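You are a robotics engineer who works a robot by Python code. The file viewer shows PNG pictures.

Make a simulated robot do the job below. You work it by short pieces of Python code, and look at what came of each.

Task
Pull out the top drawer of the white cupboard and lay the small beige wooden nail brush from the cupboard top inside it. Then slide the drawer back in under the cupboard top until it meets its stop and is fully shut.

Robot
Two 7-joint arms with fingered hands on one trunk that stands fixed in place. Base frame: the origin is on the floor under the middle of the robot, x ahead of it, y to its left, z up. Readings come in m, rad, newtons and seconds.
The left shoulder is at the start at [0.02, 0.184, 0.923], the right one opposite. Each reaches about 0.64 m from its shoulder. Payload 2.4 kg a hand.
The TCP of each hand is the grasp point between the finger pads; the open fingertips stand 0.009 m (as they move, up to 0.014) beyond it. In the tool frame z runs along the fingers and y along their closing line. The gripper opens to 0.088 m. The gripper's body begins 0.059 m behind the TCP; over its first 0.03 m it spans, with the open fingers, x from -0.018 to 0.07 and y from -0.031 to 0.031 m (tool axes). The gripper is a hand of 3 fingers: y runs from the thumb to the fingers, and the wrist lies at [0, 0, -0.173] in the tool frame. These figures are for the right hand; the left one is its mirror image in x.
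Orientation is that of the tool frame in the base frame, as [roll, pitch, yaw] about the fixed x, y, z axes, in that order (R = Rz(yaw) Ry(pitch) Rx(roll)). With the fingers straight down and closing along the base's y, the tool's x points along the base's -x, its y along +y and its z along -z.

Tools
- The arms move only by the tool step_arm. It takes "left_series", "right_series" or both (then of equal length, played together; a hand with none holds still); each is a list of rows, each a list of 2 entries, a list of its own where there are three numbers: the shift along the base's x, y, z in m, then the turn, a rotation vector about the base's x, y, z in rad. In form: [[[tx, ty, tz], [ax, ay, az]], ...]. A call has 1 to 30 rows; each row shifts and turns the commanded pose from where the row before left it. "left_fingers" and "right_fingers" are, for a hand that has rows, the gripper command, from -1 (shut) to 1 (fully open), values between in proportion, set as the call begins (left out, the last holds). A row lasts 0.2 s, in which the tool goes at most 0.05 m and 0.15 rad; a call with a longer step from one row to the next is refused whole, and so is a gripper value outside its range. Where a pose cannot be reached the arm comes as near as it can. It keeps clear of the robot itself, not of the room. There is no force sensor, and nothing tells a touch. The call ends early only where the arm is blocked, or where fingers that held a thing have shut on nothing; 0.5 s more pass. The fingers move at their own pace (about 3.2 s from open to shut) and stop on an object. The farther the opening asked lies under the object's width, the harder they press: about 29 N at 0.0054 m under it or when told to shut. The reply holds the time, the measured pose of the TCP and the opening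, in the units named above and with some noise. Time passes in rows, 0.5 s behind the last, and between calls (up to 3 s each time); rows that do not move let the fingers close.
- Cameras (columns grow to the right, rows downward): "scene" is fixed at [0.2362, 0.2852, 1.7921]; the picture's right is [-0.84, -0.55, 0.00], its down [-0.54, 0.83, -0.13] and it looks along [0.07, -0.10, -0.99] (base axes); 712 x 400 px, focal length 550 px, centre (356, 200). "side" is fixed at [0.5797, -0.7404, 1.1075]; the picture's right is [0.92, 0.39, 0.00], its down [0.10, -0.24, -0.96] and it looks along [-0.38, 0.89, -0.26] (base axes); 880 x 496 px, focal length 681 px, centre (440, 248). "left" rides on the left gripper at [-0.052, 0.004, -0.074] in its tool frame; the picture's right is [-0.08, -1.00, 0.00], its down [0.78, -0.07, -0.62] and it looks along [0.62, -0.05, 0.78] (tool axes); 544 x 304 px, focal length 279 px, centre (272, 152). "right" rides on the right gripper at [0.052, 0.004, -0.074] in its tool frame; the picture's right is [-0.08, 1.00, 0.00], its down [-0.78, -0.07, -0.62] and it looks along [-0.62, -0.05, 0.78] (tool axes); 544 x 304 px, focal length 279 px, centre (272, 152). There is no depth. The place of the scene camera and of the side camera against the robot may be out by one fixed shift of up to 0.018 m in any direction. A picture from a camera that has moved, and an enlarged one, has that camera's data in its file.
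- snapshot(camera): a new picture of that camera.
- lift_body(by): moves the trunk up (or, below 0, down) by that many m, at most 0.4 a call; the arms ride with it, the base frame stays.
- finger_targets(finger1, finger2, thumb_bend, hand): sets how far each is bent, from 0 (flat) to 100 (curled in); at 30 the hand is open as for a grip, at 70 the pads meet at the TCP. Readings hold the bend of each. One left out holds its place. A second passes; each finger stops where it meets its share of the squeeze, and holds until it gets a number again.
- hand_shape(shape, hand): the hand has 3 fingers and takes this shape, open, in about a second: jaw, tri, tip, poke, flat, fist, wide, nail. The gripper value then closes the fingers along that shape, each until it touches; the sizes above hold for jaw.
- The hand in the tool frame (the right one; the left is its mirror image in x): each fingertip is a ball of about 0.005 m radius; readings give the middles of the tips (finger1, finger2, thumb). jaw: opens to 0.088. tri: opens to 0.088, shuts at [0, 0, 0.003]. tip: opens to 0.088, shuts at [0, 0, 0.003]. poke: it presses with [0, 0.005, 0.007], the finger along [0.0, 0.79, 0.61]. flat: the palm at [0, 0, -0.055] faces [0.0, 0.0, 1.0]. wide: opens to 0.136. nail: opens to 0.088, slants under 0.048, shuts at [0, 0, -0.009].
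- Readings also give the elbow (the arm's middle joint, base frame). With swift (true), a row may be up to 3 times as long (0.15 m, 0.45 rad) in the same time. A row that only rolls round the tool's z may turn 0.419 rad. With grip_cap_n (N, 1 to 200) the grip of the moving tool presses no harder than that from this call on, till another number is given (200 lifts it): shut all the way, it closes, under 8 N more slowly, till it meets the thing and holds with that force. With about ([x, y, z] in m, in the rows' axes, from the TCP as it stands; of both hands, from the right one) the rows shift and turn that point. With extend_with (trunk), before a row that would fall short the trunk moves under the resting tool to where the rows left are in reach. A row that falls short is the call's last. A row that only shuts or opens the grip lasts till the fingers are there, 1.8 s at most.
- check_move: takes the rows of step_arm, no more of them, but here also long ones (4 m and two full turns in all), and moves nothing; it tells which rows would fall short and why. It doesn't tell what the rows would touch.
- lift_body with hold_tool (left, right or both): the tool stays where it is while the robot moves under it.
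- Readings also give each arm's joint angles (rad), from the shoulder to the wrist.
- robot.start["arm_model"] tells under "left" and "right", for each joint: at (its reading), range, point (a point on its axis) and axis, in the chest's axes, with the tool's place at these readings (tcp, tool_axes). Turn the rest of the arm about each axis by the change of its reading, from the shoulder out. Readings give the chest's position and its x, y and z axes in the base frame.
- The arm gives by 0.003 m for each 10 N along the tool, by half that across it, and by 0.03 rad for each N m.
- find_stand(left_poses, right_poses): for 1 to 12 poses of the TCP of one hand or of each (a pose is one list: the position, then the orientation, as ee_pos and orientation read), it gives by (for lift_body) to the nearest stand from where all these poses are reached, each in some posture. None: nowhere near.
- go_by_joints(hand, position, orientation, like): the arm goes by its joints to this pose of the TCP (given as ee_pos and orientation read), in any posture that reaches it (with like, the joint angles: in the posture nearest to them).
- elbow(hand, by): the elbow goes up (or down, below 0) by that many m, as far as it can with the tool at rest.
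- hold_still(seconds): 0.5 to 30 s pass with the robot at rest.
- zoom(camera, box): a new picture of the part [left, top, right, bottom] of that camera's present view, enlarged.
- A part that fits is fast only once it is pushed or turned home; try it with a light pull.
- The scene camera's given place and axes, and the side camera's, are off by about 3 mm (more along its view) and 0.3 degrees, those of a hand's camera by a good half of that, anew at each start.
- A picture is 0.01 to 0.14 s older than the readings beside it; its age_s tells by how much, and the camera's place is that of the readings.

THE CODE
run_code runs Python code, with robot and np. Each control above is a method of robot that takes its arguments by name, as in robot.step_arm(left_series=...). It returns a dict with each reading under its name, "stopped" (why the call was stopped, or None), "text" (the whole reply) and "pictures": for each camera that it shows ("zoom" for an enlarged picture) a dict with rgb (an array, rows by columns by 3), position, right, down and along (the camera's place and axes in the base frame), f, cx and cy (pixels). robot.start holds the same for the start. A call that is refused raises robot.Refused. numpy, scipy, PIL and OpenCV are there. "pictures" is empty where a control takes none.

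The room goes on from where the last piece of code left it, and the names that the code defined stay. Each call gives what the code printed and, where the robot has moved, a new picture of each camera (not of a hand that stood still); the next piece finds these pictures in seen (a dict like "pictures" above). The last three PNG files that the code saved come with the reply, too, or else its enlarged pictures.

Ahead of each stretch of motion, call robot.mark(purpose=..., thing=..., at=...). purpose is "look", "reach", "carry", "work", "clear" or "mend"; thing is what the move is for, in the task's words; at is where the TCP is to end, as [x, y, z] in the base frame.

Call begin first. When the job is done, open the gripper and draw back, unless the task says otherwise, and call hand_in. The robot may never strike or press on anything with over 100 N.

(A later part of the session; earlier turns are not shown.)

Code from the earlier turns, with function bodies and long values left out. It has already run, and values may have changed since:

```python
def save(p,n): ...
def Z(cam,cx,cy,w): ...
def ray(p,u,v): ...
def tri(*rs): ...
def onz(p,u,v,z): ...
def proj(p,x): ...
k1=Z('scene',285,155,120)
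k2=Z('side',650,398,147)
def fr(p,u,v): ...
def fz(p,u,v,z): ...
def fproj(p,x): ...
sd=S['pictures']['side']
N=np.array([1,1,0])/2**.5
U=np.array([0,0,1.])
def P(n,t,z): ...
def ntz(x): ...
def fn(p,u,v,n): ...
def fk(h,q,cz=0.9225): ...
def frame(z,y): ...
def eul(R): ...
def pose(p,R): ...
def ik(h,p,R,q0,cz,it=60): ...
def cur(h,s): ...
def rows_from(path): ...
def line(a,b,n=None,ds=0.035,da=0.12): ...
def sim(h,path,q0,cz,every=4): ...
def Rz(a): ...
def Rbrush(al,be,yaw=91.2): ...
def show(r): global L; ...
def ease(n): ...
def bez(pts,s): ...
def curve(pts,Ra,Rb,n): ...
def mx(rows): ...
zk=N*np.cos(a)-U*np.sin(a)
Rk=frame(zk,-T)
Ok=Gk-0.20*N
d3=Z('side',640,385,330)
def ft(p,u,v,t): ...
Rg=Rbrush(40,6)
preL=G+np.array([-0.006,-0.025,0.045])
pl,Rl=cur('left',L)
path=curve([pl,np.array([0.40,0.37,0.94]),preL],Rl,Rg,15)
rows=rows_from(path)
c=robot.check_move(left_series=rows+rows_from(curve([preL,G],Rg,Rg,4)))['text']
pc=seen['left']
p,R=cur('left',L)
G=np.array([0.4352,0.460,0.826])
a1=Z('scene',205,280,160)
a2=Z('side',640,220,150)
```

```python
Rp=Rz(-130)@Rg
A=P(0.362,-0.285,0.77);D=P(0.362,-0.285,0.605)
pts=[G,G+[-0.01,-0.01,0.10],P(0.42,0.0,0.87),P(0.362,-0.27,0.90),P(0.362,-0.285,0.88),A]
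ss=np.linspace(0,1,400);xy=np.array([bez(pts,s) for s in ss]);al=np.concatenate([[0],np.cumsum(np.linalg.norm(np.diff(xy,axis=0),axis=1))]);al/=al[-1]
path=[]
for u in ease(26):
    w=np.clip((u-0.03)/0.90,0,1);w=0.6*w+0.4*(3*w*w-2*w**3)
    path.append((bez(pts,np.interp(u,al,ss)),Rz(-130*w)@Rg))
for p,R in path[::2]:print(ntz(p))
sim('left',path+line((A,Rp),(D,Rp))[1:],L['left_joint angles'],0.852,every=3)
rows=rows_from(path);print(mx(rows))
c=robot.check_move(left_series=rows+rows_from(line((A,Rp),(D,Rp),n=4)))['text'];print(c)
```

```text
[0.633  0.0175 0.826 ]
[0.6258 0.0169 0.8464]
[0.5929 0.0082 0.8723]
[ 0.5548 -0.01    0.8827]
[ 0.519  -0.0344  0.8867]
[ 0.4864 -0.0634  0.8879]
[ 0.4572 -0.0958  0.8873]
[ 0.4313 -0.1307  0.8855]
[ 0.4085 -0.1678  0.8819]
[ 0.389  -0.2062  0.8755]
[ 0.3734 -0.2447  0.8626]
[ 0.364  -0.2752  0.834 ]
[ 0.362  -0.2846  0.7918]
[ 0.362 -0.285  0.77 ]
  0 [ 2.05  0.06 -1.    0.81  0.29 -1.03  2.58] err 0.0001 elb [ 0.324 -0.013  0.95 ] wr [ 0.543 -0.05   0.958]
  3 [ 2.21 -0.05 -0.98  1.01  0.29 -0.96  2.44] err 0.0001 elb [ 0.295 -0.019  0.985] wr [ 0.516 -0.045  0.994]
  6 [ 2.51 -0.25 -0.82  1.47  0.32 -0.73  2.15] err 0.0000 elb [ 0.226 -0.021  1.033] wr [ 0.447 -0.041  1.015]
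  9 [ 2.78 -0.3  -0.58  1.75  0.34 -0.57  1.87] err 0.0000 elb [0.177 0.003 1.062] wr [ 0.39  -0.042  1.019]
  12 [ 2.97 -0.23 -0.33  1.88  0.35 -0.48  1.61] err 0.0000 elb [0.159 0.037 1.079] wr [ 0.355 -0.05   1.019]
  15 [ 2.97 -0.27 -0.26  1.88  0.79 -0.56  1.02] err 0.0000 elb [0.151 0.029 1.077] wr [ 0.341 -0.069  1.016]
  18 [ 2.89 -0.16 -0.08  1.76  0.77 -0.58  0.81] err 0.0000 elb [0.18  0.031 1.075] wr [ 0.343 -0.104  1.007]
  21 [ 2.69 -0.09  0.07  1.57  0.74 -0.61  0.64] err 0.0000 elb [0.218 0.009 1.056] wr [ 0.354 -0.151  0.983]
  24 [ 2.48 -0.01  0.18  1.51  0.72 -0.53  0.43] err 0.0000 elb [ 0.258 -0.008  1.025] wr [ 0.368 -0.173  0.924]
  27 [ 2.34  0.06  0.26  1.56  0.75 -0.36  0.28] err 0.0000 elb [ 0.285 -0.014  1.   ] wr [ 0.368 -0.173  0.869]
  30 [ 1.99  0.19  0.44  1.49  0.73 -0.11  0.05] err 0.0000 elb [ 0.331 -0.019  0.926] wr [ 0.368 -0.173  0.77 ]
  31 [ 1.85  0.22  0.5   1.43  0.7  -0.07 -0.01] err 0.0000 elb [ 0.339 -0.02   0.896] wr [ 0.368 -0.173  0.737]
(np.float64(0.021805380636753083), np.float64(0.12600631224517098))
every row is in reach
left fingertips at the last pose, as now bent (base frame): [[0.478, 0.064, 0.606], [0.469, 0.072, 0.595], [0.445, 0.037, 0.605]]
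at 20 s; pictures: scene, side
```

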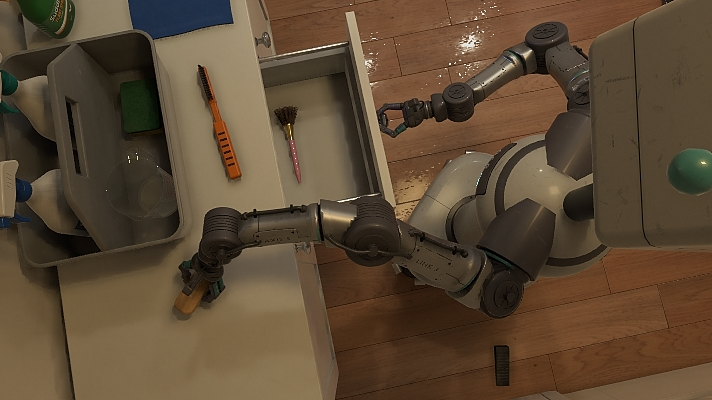

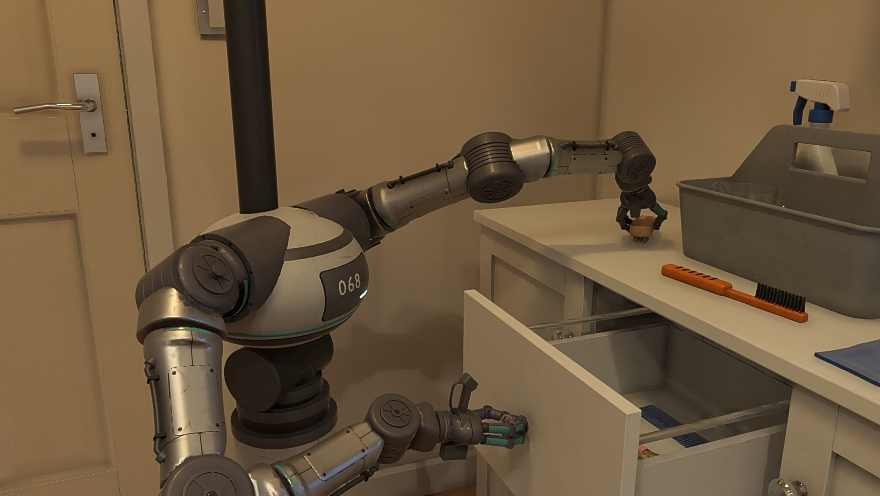

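```python
pts=[G,G+[-0.01,-0.01,0.10],P(0.52,-0.04,0.87),P(0.375,-0.27,0.89),P(0.362,-0.285,0.88),A]
xy=np.array([bez(pts,s) for s in ss]);al=np.concatenate([[0],np.cumsum(np.linalg.norm(np.diff(xy,axis=0),axis=1))]);al/=al[-1]
path=[]
for u in ease(24):
    w=np.clip((u-0.04)/0.82,0,1);w=0.6*w+0.4*(3*w*w-2*w**3)
    path.append((bez(pts,np.interp(u,al,ss)),Rz(-130*w)@Rg))
def dbox(x,lo,hi):
    v=ntz(x);return np.linalg.norm(np.maximum(0,np.maximum(np.array(lo)-v,v-np.array(hi))))
body=[([-0.06,0,-0.074],0.016),([0,0,-0.075],0.032),([0,0,-0.173],0.045),([0,0.03,-0.03],0.012),([0,-0.03,-0.03],0.012)]+[(Rg.T@np.array([0,s*0.035,-0.008]),0.026) for s in(1,-1)]
for nm,lo,hi in(('caddy',(0.60,-0.5,0.8),(0.9,-0.06,0.922)),('orange',(0.50,-0.38,0.8),(0.57,-0.14,0.84)),('top',(0.461,-0.9,0.77),(0.9,0.36,0.80)),('front',(0.26,-0.45,0.54),(0.28,-0.05,0.777))):
    print(nm,np.round([min(dbox(p+R@np.array(b),lo,hi)-r for b,r in body) for p,R in path],3))
qs=sim('left',path+line((A,Rp),(D,Rp))[1:],L['left_joint angles'],0.852,every=3)
rows=rows_from(path);print(mx(rows))
```

```text
caddy [ 0.017  0.017  0.017  0.019  0.011  0.014  0.013 -0.001  0.006  0.022
  0.037  0.054  0.07   0.088  0.105  0.123  0.14   0.157  0.17   0.18
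  0.184  0.186  0.187  0.187  0.187]
orange [0.103 0.108 0.109 0.103 0.095 0.085 0.075 0.065 0.055 0.04  0.023 0.012
 0.009 0.01  0.018 0.031 0.045 0.06  0.075 0.085 0.089 0.093 0.095 0.095
 0.095]
top [-0.008 -0.     0.014  0.032  0.042  0.048  0.05   0.052  0.052  0.052
  0.051  0.05   0.049  0.047  0.045  0.043  0.045  0.049  0.055  0.062
  0.067  0.063  0.057  0.056  0.056]
front [0.274 0.278 0.282 0.28  0.272 0.262 0.245 0.229 0.214 0.2   0.187 0.175
 0.164 0.153 0.143 0.134 0.124 0.113 0.102 0.089 0.075 0.061 0.054 0.047
 0.044]
  0 [ 2.05  0.06 -1.    0.81  0.29 -1.03  2.58] err 0.0001 elb [ 0.324 -0.013  0.95 ] wr [ 0.543 -0.05   0.958]
  3 [ 2.2  -0.03 -0.98  0.95  0.29 -1.    2.45] err 0.0001 elb [ 0.3   -0.017  0.981] wr [ 0.519 -0.05   0.998]
  6 [ 2.47 -0.22 -0.8   1.36  0.33 -0.76  2.13] err 0.0000 elb [ 0.236 -0.023  1.027] wr [ 0.455 -0.057  1.016]
  9 [ 2.72 -0.23 -0.51  1.61  0.35 -0.57  1.78] err 0.0000 elb [0.199 0.004 1.059] wr [ 0.408 -0.06   1.018]
  12 [ 2.86 -0.07 -0.23  1.71  0.31 -0.48  1.45] err 0.0000 elb [0.202 0.044 1.075] wr [ 0.384 -0.067  1.015]
  15 [ 2.83  0.1   0.02  1.67  0.24 -0.51  1.18] err 0.0000 elb [0.231 0.064 1.071] wr [ 0.379 -0.09   1.009]
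  18 [ 2.67  0.18  0.25  1.53  0.19 -0.59  0.97] err 0.0000 elb [0.263 0.049 1.052] wr [ 0.378 -0.133  0.994]
  21 [ 2.48  0.16  0.38  1.48  0.18 -0.52  0.84] err 0.0000 elb [0.283 0.019 1.025] wr [ 0.37  -0.17   0.948]
  24 [ 2.38  0.18  0.4   1.54  0.18 -0.38  0.78] err 0.0001 elb [0.297 0.01  1.007] wr [ 0.368 -0.173  0.902]
  27 [ 2.08  0.23  0.47  1.54  0.13 -0.14  0.65] err 0.0000 elb [ 0.33  -0.008  0.946] wr [ 0.368 -0.173  0.803]
  29 [ 1.84  0.25  0.55  1.43  0.08 -0.05  0.57] err 0.0000 elb [ 0.343 -0.016  0.892] wr [ 0.368 -0.173  0.737]
(np.float64(0.022950685912168315), np.float64(0.15070078028185302))
at 20 s; pictures: none, as the robot has not moved
```

```python
pts=[G,G+[-0.015,-0.005,0.10],P(0.43,0.04,0.87),P(0.385,-0.27,0.90),P(0.362,-0.285,0.88),A]
xy=np.array([bez(pts,s) for s in ss]);al=np.concatenate([[0],np.cumsum(np.linalg.norm(np.diff(xy,axis=0),axis=1))]);al/=al[-1]
path=[]
for u in ease(26):
    w=np.clip((u-0.07)/0.80,0,1);w=0.6*w+0.4*(3*w*w-2*w**3)
    path.append((bez(pts,np.interp(u,al,ss)),Rz(-130*w)@Rg))
for nm,lo,hi in(('caddy',(0.60,-0.5,0.8),(0.9,-0.06,0.922)),('orange',(0.50,-0.38,0.8),(0.57,-0.14,0.84)),('top',(0.461,-0.9,0.77),(0.9,0.36,0.80)),('front',(0.26,-0.45,0.54),(0.28,-0.05,0.777))):
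    print(nm,np.round([min(dbox(p+R@np.array(b),lo,hi)-r for b,r in body) for p,R in path],3))
qs=sim('left',path+line((A,Rp),(D,Rp))[1:],L['left_joint angles'],0.852,every=3)
rows=rows_from(path);print(mx(rows))
c=robot.check_move(left_series=rows+rows_from(line((A,Rp),(D,Rp),n=4)))['text'];print(c)
```

```text
caddy [0.017 0.017 0.02  0.026 0.03  0.034 0.047 0.042 0.038 0.042 0.053 0.067
 0.082 0.096 0.11  0.123 0.137 0.15  0.163 0.175 0.181 0.186 0.186 0.186
 0.187 0.187 0.187]
orange [0.103 0.108 0.112 0.111 0.11  0.107 0.102 0.095 0.088 0.083 0.066 0.047
 0.03  0.021 0.025 0.035 0.045 0.056 0.066 0.077 0.086 0.09  0.091 0.093
 0.095 0.095 0.095]
top [-0.008 -0.001  0.013  0.029  0.039  0.046  0.05   0.052  0.053  0.054
  0.054  0.054  0.053  0.052  0.051  0.05   0.051  0.053  0.057  0.06
  0.064  0.067  0.068  0.062  0.057  0.056  0.056]
front [0.274 0.277 0.281 0.279 0.269 0.257 0.238 0.219 0.202 0.187 0.174 0.162
 0.152 0.143 0.135 0.128 0.121 0.115 0.108 0.101 0.093 0.083 0.071 0.06
 0.054 0.047 0.044]
  0 [ 2.05  0.06 -1.    0.81  0.29 -1.03  2.58] err 0.0001 elb [ 0.324 -0.013  0.95 ] wr [ 0.543 -0.05   0.958]
  3 [ 2.19 -0.03 -1.    0.96  0.28 -1.02  2.5 ] err 0.0000 elb [ 0.3   -0.018  0.98 ] wr [ 0.52  -0.046  0.995]
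  6 [ 2.5  -0.25 -0.85  1.48  0.31 -0.75  2.19] err 0.0000 elb [ 0.226 -0.023  1.032] wr [ 0.448 -0.038  1.015]
  9 [ 2.79 -0.3  -0.59  1.77  0.34 -0.57  1.87] err 0.0000 elb [0.175 0.004 1.064] wr [ 0.389 -0.037  1.02 ]
  12 [ 2.97 -0.23 -0.36  1.89  0.44 -0.48  1.48] err 0.0001 elb [0.16  0.038 1.079] wr [ 0.358 -0.042  1.019]
  15 [ 2.96 -0.19 -0.25  1.87  0.76 -0.55  0.94] err 0.0000 elb [0.165 0.04  1.08 ] wr [ 0.352 -0.06   1.015]
  18 [ 2.86 -0.06 -0.06  1.72  0.72 -0.61  0.72] err 0.0000 elb [0.201 0.041 1.074] wr [ 0.361 -0.098  1.006]
  21 [ 2.65 -0.02  0.09  1.51  0.68 -0.68  0.56] err 0.0000 elb [0.236 0.014 1.051] wr [ 0.371 -0.149  0.982]
  24 [ 2.48 -0.01  0.18  1.51  0.71 -0.53  0.43] err 0.0000 elb [ 0.259 -0.007  1.025] wr [ 0.368 -0.173  0.924]
  27 [ 2.34  0.06  0.26  1.56  0.73 -0.36  0.29] err 0.0000 elb [ 0.286 -0.013  1.   ] wr [ 0.368 -0.173  0.869]
  30 [ 1.99  0.2   0.44  1.49  0.71 -0.11  0.06] err 0.0000 elb [ 0.331 -0.019  0.926] wr [ 0.368 -0.173  0.77 ]
  31 [ 1.85  0.23  0.5   1.43  0.68 -0.07  0.  ] err 0.0000 elb [ 0.34  -0.02   0.896] wr [ 0.368 -0.173  0.737]
(np.float64(0.02192062126387915), np.float64(0.14170665167701052))
every row is in reach
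left fingertips at the last pose, as now bent (base frame): [[0.478, 0.064, 0.605], [0.469, 0.072, 0.595], [0.445, 0.038, 0.604]]
at 20 s; pictures: scene, side
```

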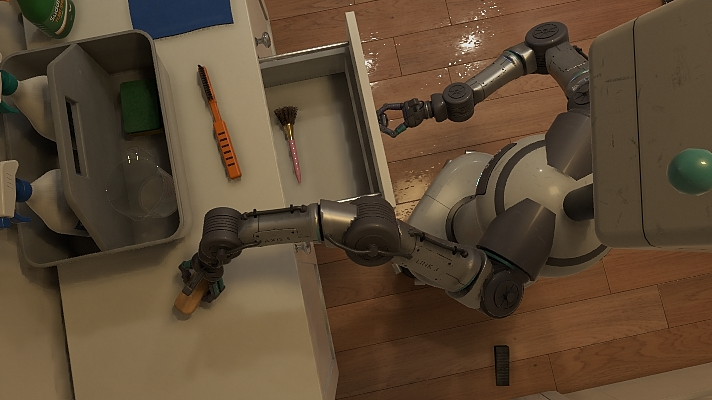

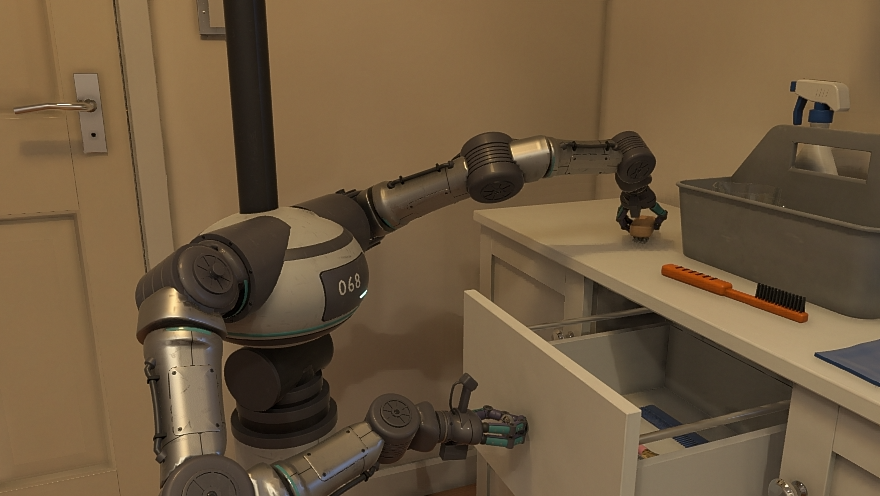

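```python
robot.mark(purpose='carry',thing='nail brush',at=[float(v) for v in D])
show(robot.step_arm(left_series=rows));print(L['left_fingertips'])
p,R=cur('left',L)
a1=Z('scene',325,125,260);a2=Z('side',*fproj(sd,p+U*0.02),200)
save(a1,'a.png');save(a2,'b.png')
```

```text
stopped: None clock 25.3 chest [-0.0001, 0.0002, 0.8518]
left ntz [ 0.3629 -0.286   0.7699] [0.4588, 0.0544, 0.7699] [-3.034, 0.698, 2.471] gap 0.0316 [56.0, 56.0, 56.0] q [2.419, 0.019, 0.218, 1.52, 0.693, -0.457, 0.412] elb [ 0.2664 -0.0079  1.0164]
right ntz [ 0.2549 -0.2487  0.6625] [0.3561, 0.0044, 0.6625] [-3.135, -1.399, 0.774] gap 0.0163 [73.0, 70.0, 61.0] q [0.59, 0.689, 1.967, 2.091, -0.236, 0.501, -0.511] elb [-0.1243 -0.3246  0.6943]
[[-0.0077, 0.0211, 0.0036], [0.0077, 0.021, 0.0018], [0.0, -0.0211, 0.0017]]
at 25 s; pictures: scene, left, side, a.png, b.png
```

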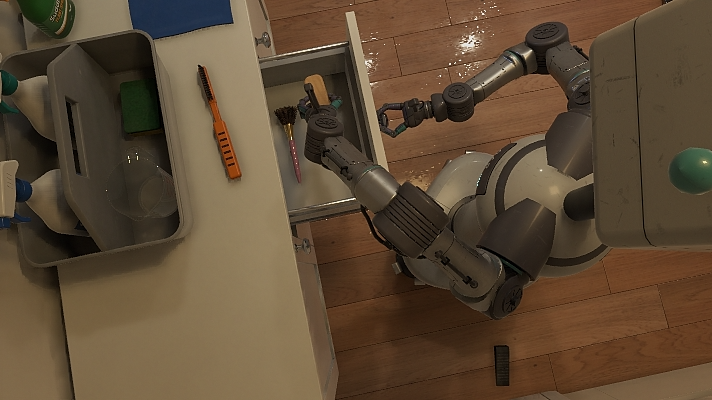

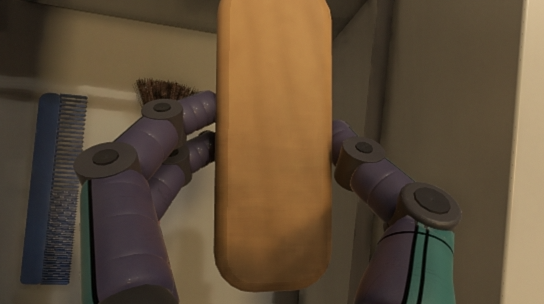

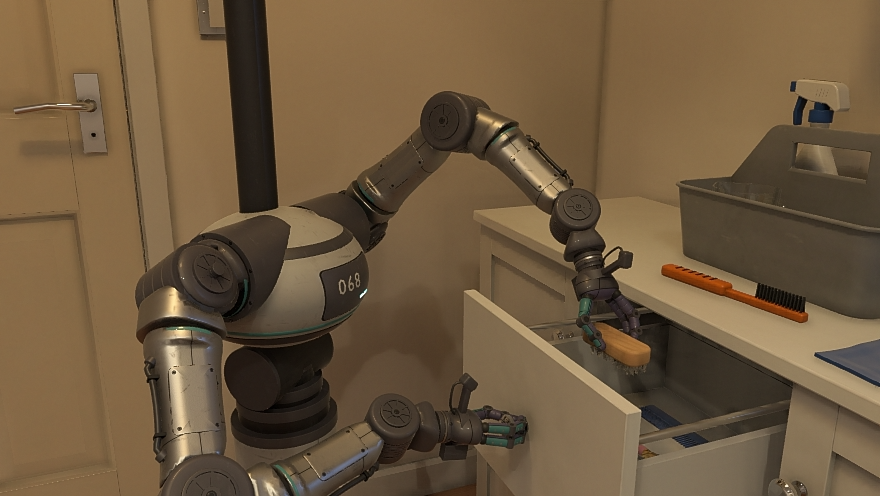

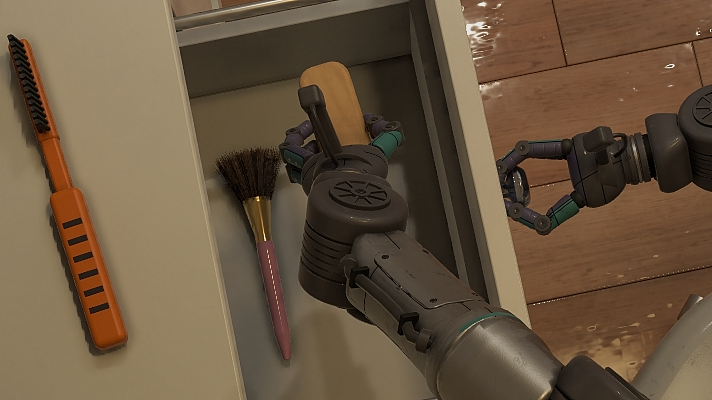

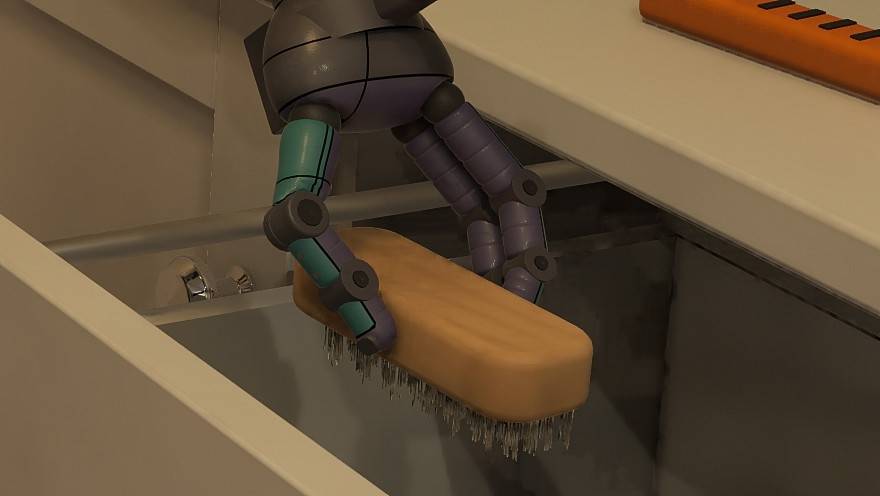

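```python
pc=seen['left']
x,e=tri(ray(pc,20,283),fr(d3,475,300));print('comb corner',ntz(x),e)
for z in(0.575,0.578,0.581):print(z,ntz(onz(pc,60,35,z)),ntz(onz(pc,200,50,z)),ntz(onz(pc,352,290,z)))
a1=Z('left',90,200,180);a2=Z('side',670,425,147)
save(a1,'a.png');save(a2,'b.png')
for z in(0.70,0.65,0.604):
    q,e=ik('left',P(0.36,-0.29,z),Rp,L['left_joint angles'],0.852);pts=fk('left',q,0.852)[2]
    seg=[pts[5]+(pts[4]-pts[5])*s for s in np.linspace(0,1,20)]
    print(z,'rail',min(dbox(x,(0.28,-0.098,0.712),(0.6,-0.087,0.724)) for x in seg),'front',min(dbox(x,(0.26,-0.45,0.54),(0.28,-0.05,0.777)) for x in seg),'top',min(dbox(x,(0.461,-0.9,0.77),(0.9,0.36,0.80)) for x in seg))
```

```text
comb corner [ 0.5493 -0.1469  0.5796] [np.float64(0.0007235042098111856), np.float64(0.0007235042098113238)]
0.575 [ 0.5476 -0.3748  0.575 ] [ 0.4194 -0.3817  0.575 ] [ 0.2349 -0.1534  0.575 ]
0.578 [ 0.5457 -0.3738  0.578 ] [ 0.4189 -0.3806  0.578 ] [ 0.2363 -0.1547  0.578 ]
0.581 [ 0.5439 -0.3728  0.581 ] [ 0.4185 -0.3795  0.581 ] [ 0.2378 -0.156   0.581 ]
0.7 rail 0.13434532642642016 front 0.10207567247909786 top 0.10015150598096552
0.65 rail 0.09842692847450955 front 0.08589466784013253 top 0.0949814111915967
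0.604 rail 0.06893590276058888 front 0.08404719606126944 top 0.09646403612303807
at 25 s; pictures: a.png, b.png
```

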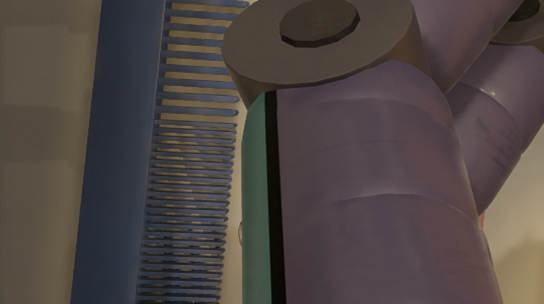

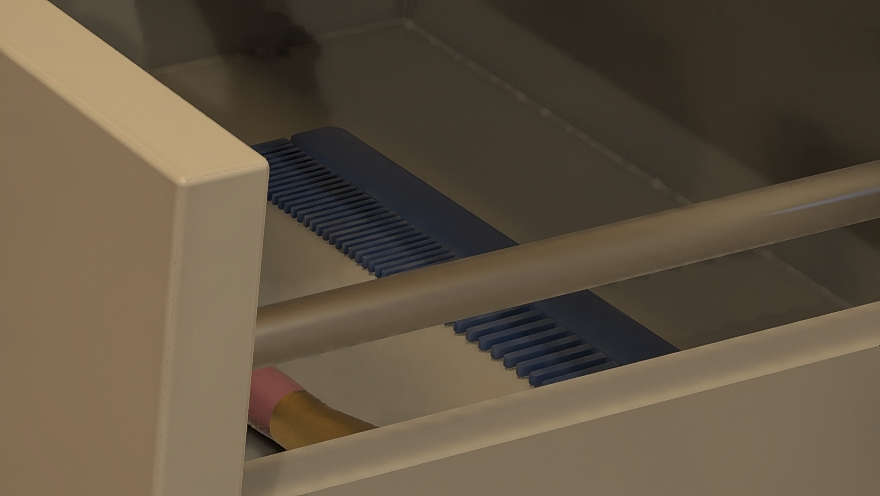

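```python
D=P(0.358,-0.287,0.6025)
v=np.array([1,2,2.6,2.6,2.6,2.6,2.2,1.5,0.9,0.4]);s=np.concatenate([[0],np.cumsum(v)/v.sum()])
rows=rows_from([(A+(D-A)*u,Rp) for u in s])
robot.mark(purpose='carry',thing='nail brush',at=[float(v) for v in D])
show(robot.step_arm(left_series=rows));print(L['left_fingertips'])
a1=Z('scene',325,135,200)
save(a1,'a.png')
```

```text
stopped: None clock 27.6 chest [0.0, 0.0002, 0.8518]
left ntz [ 0.3579 -0.2874  0.6019] [0.4563, 0.0499, 0.6019] [-3.036, 0.696, 2.472] gap 0.0316 [56.0, 56.0, 56.0] q [1.836, 0.211, 0.511, 1.414, 0.618, -0.054, 0.079] elb [ 0.3359 -0.0231  0.8945]
right ntz [ 0.254  -0.2492  0.6623] [0.3558, 0.0034, 0.6623] [-3.135, -1.399, 0.775] gap 0.016 [73.0, 70.0, 61.0] q [0.59, 0.689, 1.967, 2.091, -0.236, 0.499, -0.511] elb [-0.1243 -0.3246  0.6943]
[[-0.0077, 0.0211, 0.0036], [0.0077, 0.021, 0.0018], [0.0, -0.0211, 0.0017]]
at 28 s; pictures: scene, left, side, a.png
```

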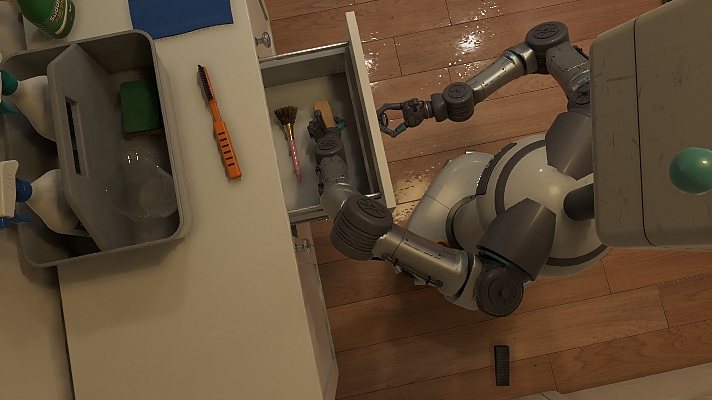

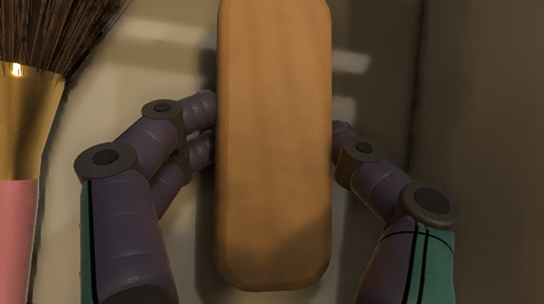

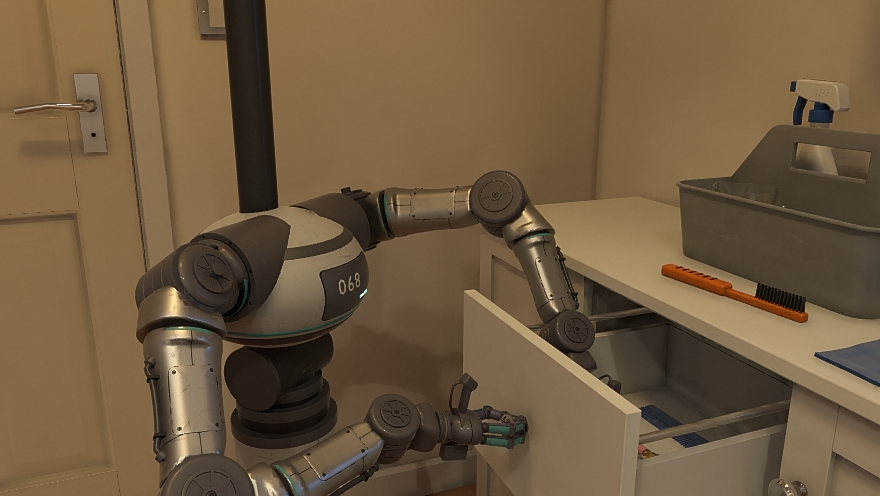

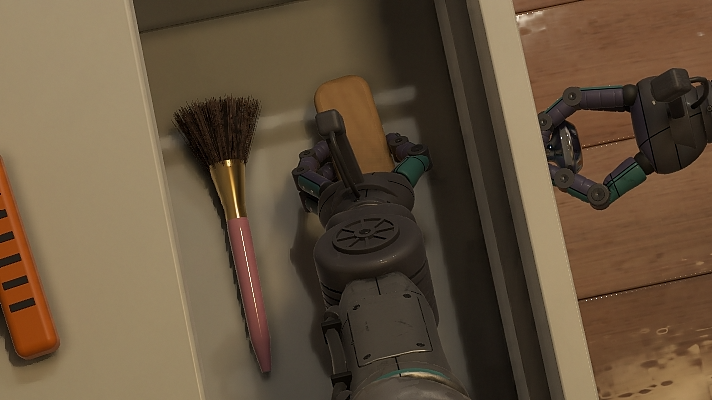

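```python
pc=seen['left']
for uv in[(422,10),(416,90),(410,170)]:
    o,d=ray(pc,*uv);print(ntz(o+d*(0.2915-o@N)/(d@N)))
x,e=tri(ray(pc,39,180),fr(a1,246,216));print('ferrule edge',ntz(x),e)
x,e=tri(ray(pc,65,79),fr(a1,245,160));print('ferrule end edge',ntz(x),e)
print('radii',21/2/a1['f']*1.22,36/2/a1['f']*1.22)
a2=Z('left',400,100,200);save(a2,'a.png')
```

```text
[ 0.2915 -0.3575  0.5728]
[ 0.2915 -0.3196  0.5739]
[ 0.2915 -0.2831  0.575 ]
ferrule edge [ 0.4338 -0.2668  0.5876] [np.float64(0.002063612289107043), np.float64(0.0020636122891068897)]
ferrule end edge [ 0.4283 -0.3015  0.5894] [np.float64(0.0019481005319945735), np.float64(0.0019481005319943946)]
radii 0.0065507542827921246 0.0112298644847865
at 28 s; pictures: a.png
```

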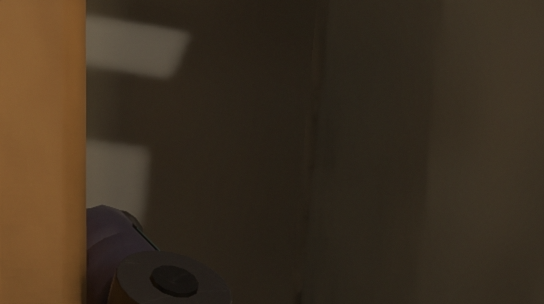

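```python
E=P(0.355,-0.22,0.90)
rows=rows_from(curve([D,D+U*0.17,E],Rp,Rp,13));print(mx(rows))
c=robot.check_move(left_series=rows)['text'];print(c)
if 'every row' in c:
    robot.mark(purpose='clear',thing='nail brush',at=[float(v) for v in E])
    show(robot.step_arm(left_series=[[[0,0,0],[0,0,0]]],left_fingers=0.25))
    if L['left_finger_gap']>0.046:
        show(robot.step_arm(left_series=rows))
a1=Z('scene',325,135,200)
save(a1,'a.png')
```

```text
(np.float64(0.029901642202505734), np.float64(0.0))
every row is in reach
left fingertips at the last pose, as now bent (base frame): [[0.427, 0.105, 0.9], [0.418, 0.113, 0.89], [0.394, 0.079, 0.899]]
stopped: None clock 29.2 chest [-0.0001, 0.0002, 0.8518]
left ntz [ 0.3572 -0.2872  0.6014] [0.4556, 0.0495, 0.6014] [-3.036, 0.696, 2.472] gap 0.0528 [45.0, 45.0, 47.0] q [1.836, 0.213, 0.517, 1.419, 0.616, -0.049, 0.077] elb [ 0.3359 -0.0231  0.8945]
right ntz [ 0.254  -0.2492  0.6623] [0.3558, 0.0034, 0.6623] [-3.135, -1.399, 0.775] gap 0.016 [73.0, 70.0, 61.0] q [0.59, 0.689, 1.967, 2.091, -0.236, 0.499, -0.511] elb [-0.1243 -0.3246  0.6943]
stopped: None clock 32.2 chest [-0.0001, 0.0002, 0.8515]
left ntz [ 0.354  -0.2206  0.8994] [0.4063, 0.0943, 0.8994] [-3.035, 0.699, 2.464] gap 0.0526 [45.0, 45.0, 47.0] q [2.848, 0.028, 0.056, 1.583, 0.613, -0.841, 0.572] elb [0.2133 0.0566 1.0767]
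right ntz [ 0.2539 -0.2491  0.6623] [0.3557, 0.0034, 0.6623] [-3.135, -1.399, 0.775] gap 0.016 [73.0, 70.0, 61.0] q [0.59, 0.689, 1.967, 2.091, -0.236, 0.501, -0.511] elb [-0.1243 -0.3246  0.6943]
at 32 s; pictures: scene, left, side, a.png
```

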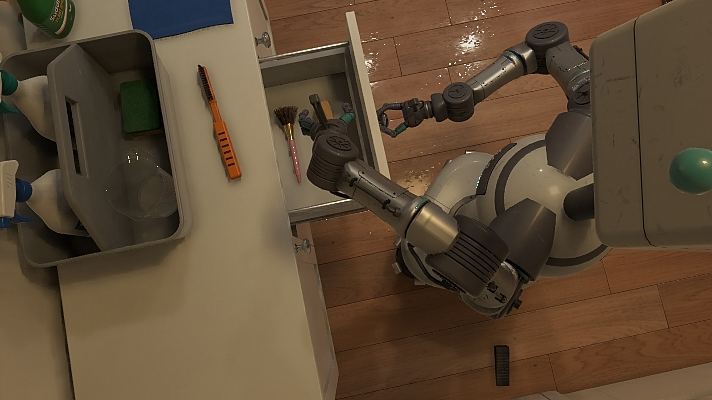

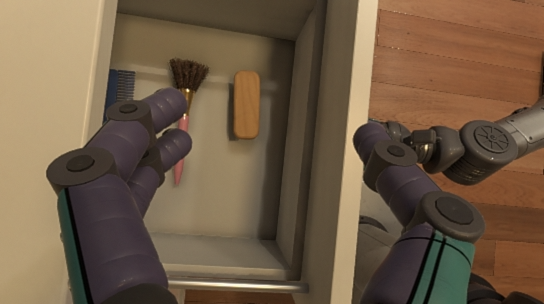

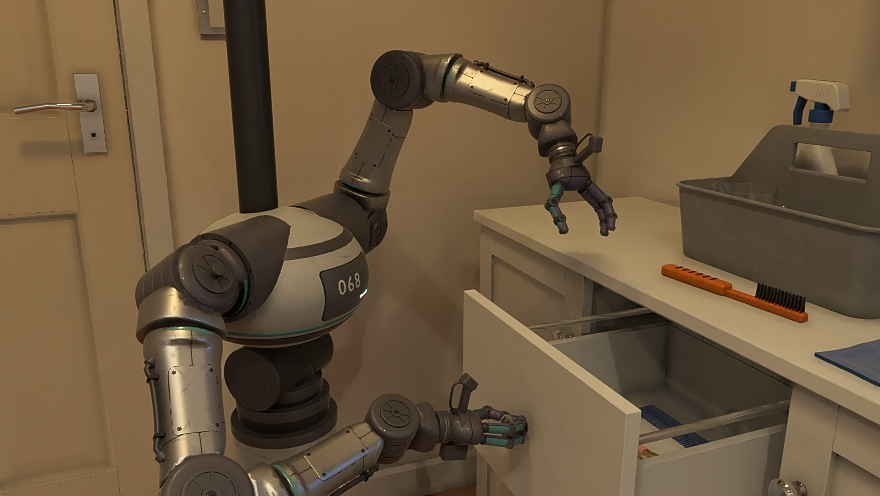

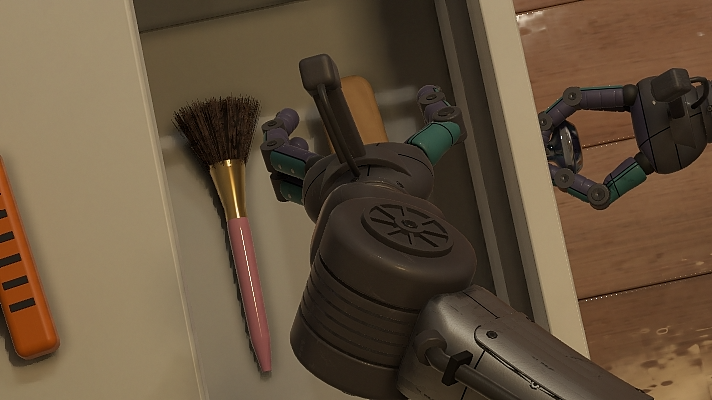

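```python
a1=Z('scene',385,125,120);save(a1,'a.png')
print(fproj(a1,P(0.448-0.211,-0.251,0.6604)),fproj(a1,P(0.4386-0.211,-0.251,0.6604)))
for tr in(0.211,0.214,0.218):
    print(tr,robot.check_move(right_series=rows_from(curve([Ok,Ok+tr*N],Rk,Rk,16)))['text'])
```

```text
[351.6983 174.0125] [377.624  168.7577]
0.211 every row is in reach
right fingertips at the last pose, as now bent (base frame): [[0.509, 0.151, 0.668], [0.511, 0.145, 0.653], [0.499, 0.16, 0.66]]
0.214 every row is in reach
right fingertips at the last pose, as now bent (base frame): [[0.51, 0.153, 0.668], [0.512, 0.147, 0.653], [0.5, 0.161, 0.66]]
0.218 every row is in reach
right fingertips at the last pose, as now bent (base frame): [[0.513, 0.156, 0.668], [0.515, 0.149, 0.653], [0.503, 0.164, 0.66]]
at 32 s; pictures: scene, side, a.png
```

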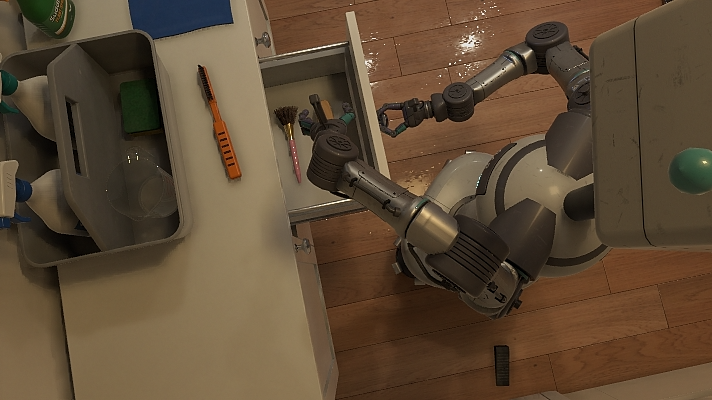

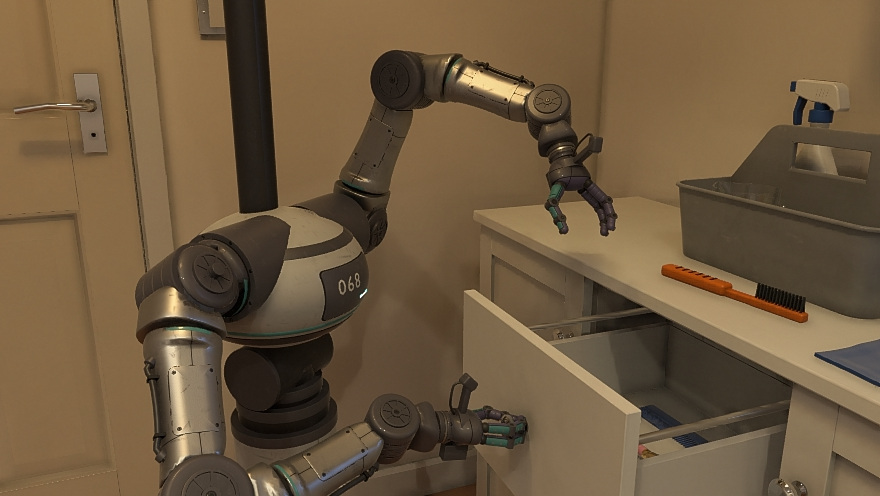

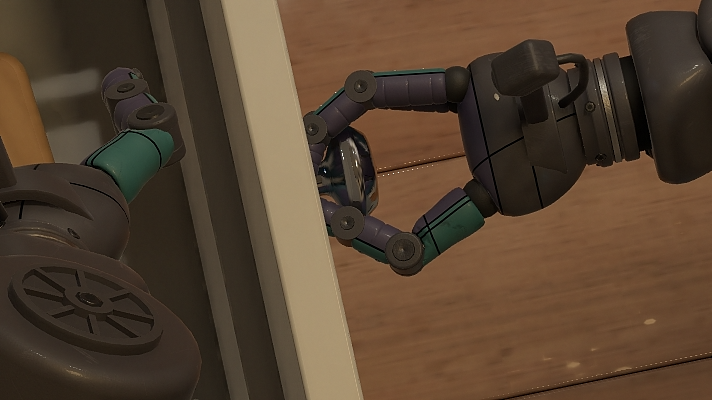

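```python
Ck=Ok+0.215*N
v=np.array([0.35,0.7]+[1]*12+[0.8,0.6,0.4,0.3,0.2]);s=np.concatenate([[0],np.cumsum(v)/v.sum()])
rows=rows_from([(Ok+(Ck-Ok)*u,Rk) for u in s]);print(mx(rows))
robot.mark(purpose='work',thing='top drawer',at=[float(v) for v in Ck])
show(robot.step_arm(right_series=rows));print(L['right_fingertips'])
a1=Z('scene',285,155,120);a2=Z('side',650,398,147);a3=robot.zoom(camera='side',box=[460,180,880,496])['pictures']['zoom']
save(a1,'a.png');save(a2,'b.png');save(a3,'c.png')
```

```text
(np.float64(0.014006514657980487), np.float64(0.0))
stopped: None clock 36.4 chest [-0.0016, -0.0007, 0.8535]
left ntz [ 0.3526 -0.2225  0.9002] [0.4067, 0.092, 0.9002] [-3.038, 0.7, 2.462] gap 0.0526 [45.0, 45.0, 47.0] q [2.848, 0.028, 0.058, 1.585, 0.613, -0.84, 0.572] elb [0.213  0.0506 1.0711]
right ntz [ 0.4654 -0.249   0.6623] [0.5052, 0.153, 0.6623] [-3.137, -1.403, 0.773] gap 0.0166 [73.0, 70.0, 61.0] q [1.028, -0.227, 1.958, 0.618, -0.199, 0.021, -0.506] elb [ 0.0806 -0.2309  0.7396]
[[0.0083, 0.0018, -0.0003], [-0.009, 0.0079, 0.0002], [0.0007, -0.0116, 0.0001]]
at 36 s; pictures: scene, right, side, a.png, b.png, c.png
```

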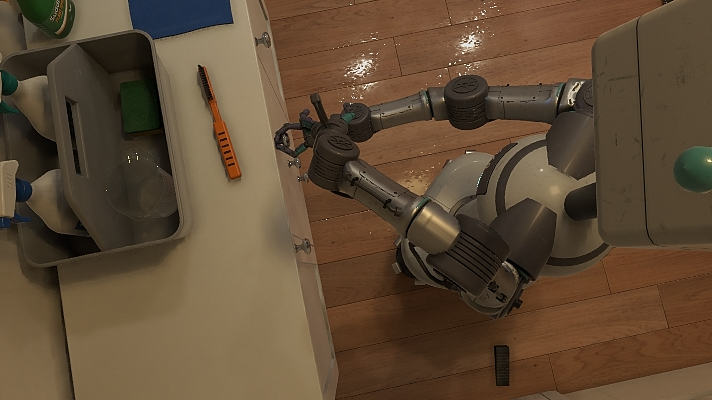

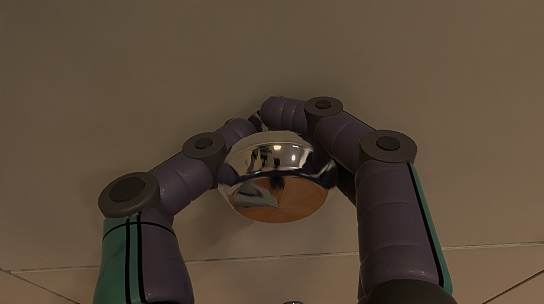

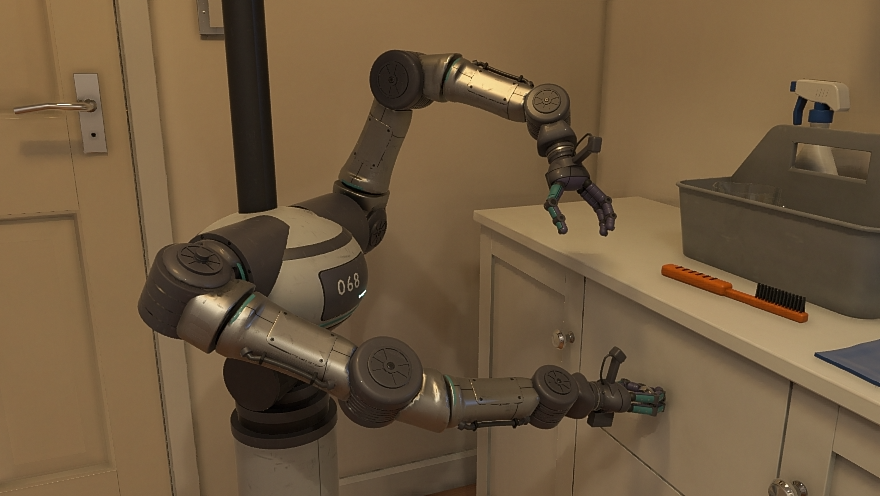

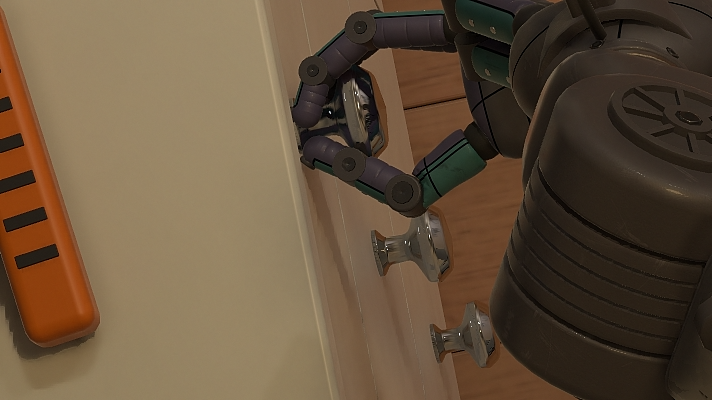

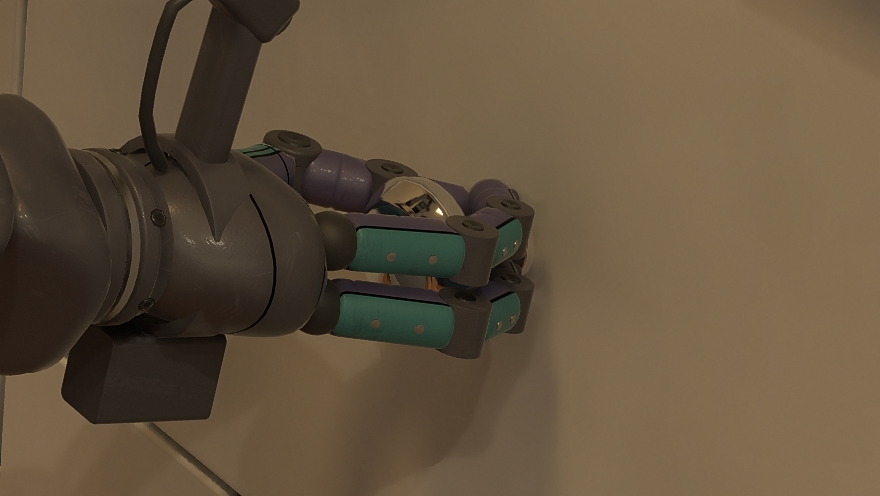

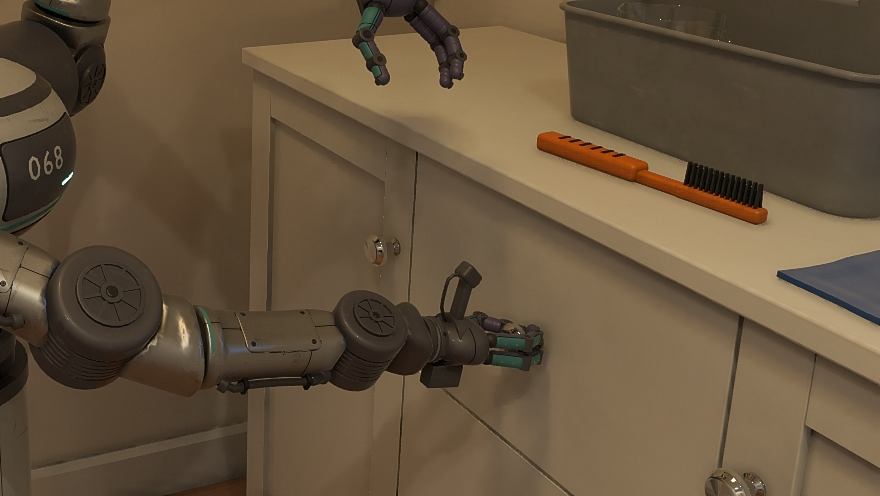

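```python
F=Ck-0.011*N;H=F-0.11*zk
robot.mark(purpose='clear',thing='top drawer knob',at=[float(v) for v in H])
rows=[[[float(x) for x in -N*d],[0,0,0]] for d in(0.0015,0.002,0.0025,0.0025,0.0025)]
show(robot.step_arm(right_series=rows,right_fingers=1));print(L['right_fingertips'])
ft_=np.array(L['right_fingertips'])
if abs(ft_[:,1]).min()>0.025:
    show(robot.step_arm(right_series=rows_from(curve([F,H],Rk,Rk,8))))
a1=Z('scene',285,155,120);a2=Z('side',650,398,147);a3=robot.zoom(camera='side',box=[460,180,880,496])['pictures']['zoom']
save(a1,'a.png');save(a2,'b.png');save(a3,'c.png')
import cv2
for old,new,(l,t,r,b) in((k1,a1,(285,60,395,165)),(k2,a2,(350,170,540,335))):
    m=cv2.matchTemplate(new['rgb'].astype('uint8'),old['rgb'][t:b,l:r].astype('uint8'),cv2.TM_CCOEFF_NORMED)
    _,sc_,_,loc=cv2.minMaxLoc(m);print('knob shift px',loc[0]-l,loc[1]-t,sc_)
```

```text
stopped: None clock 37.8 chest [0.0004, 0.0003, 0.8523]
left ntz [ 0.3544 -0.2209  0.9004] [0.4068, 0.0944, 0.9004] [-3.037, 0.7, 2.462] gap 0.0526 [45.0, 45.0, 47.0] q [2.848, 0.028, 0.058, 1.585, 0.613, -0.84, 0.572] elb [0.2137 0.0556 1.074 ]
right ntz [ 0.4568 -0.2493  0.659 ] [0.4993, 0.1467, 0.659] [-3.136, -1.395, 0.778] gap 0.0559 [44.0, 44.0, 44.0] q [1.014, -0.15, 1.909, 0.757, -0.175, 0.086, -0.487] elb [ 0.0699 -0.2448  0.7362]
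[[0.0077, 0.034, 0.003], [-0.0082, 0.0338, 0.0031], [0.0004, -0.0385, 0.0025]]
stopped: None clock 40.2 chest [0.0004, 0.0002, 0.8523]
left ntz [ 0.3547 -0.2208  0.9004] [0.4069, 0.0947, 0.9004] [-3.037, 0.7, 2.465] gap 0.0526 [45.0, 45.0, 47.0] q [2.847, 0.028, 0.058, 1.585, 0.613, -0.84, 0.572] elb [0.2137 0.0556 1.074 ]
right ntz [ 0.3488 -0.2502  0.6787] [0.4236, 0.0697, 0.6787] [-3.136, -1.395, 0.776] gap 0.0875 [30.0, 30.0, 29.0] q [0.866, 0.374, 1.876, 1.695, -0.087, 0.478, -0.536] elb [-0.0359 -0.319   0.7045]
knob shift px 3 0 0.8797612190246582
knob shift px -4 1 0.9131098985671997
at 40 s; pictures: scene, right, side, a.png, b.png, c.png
```

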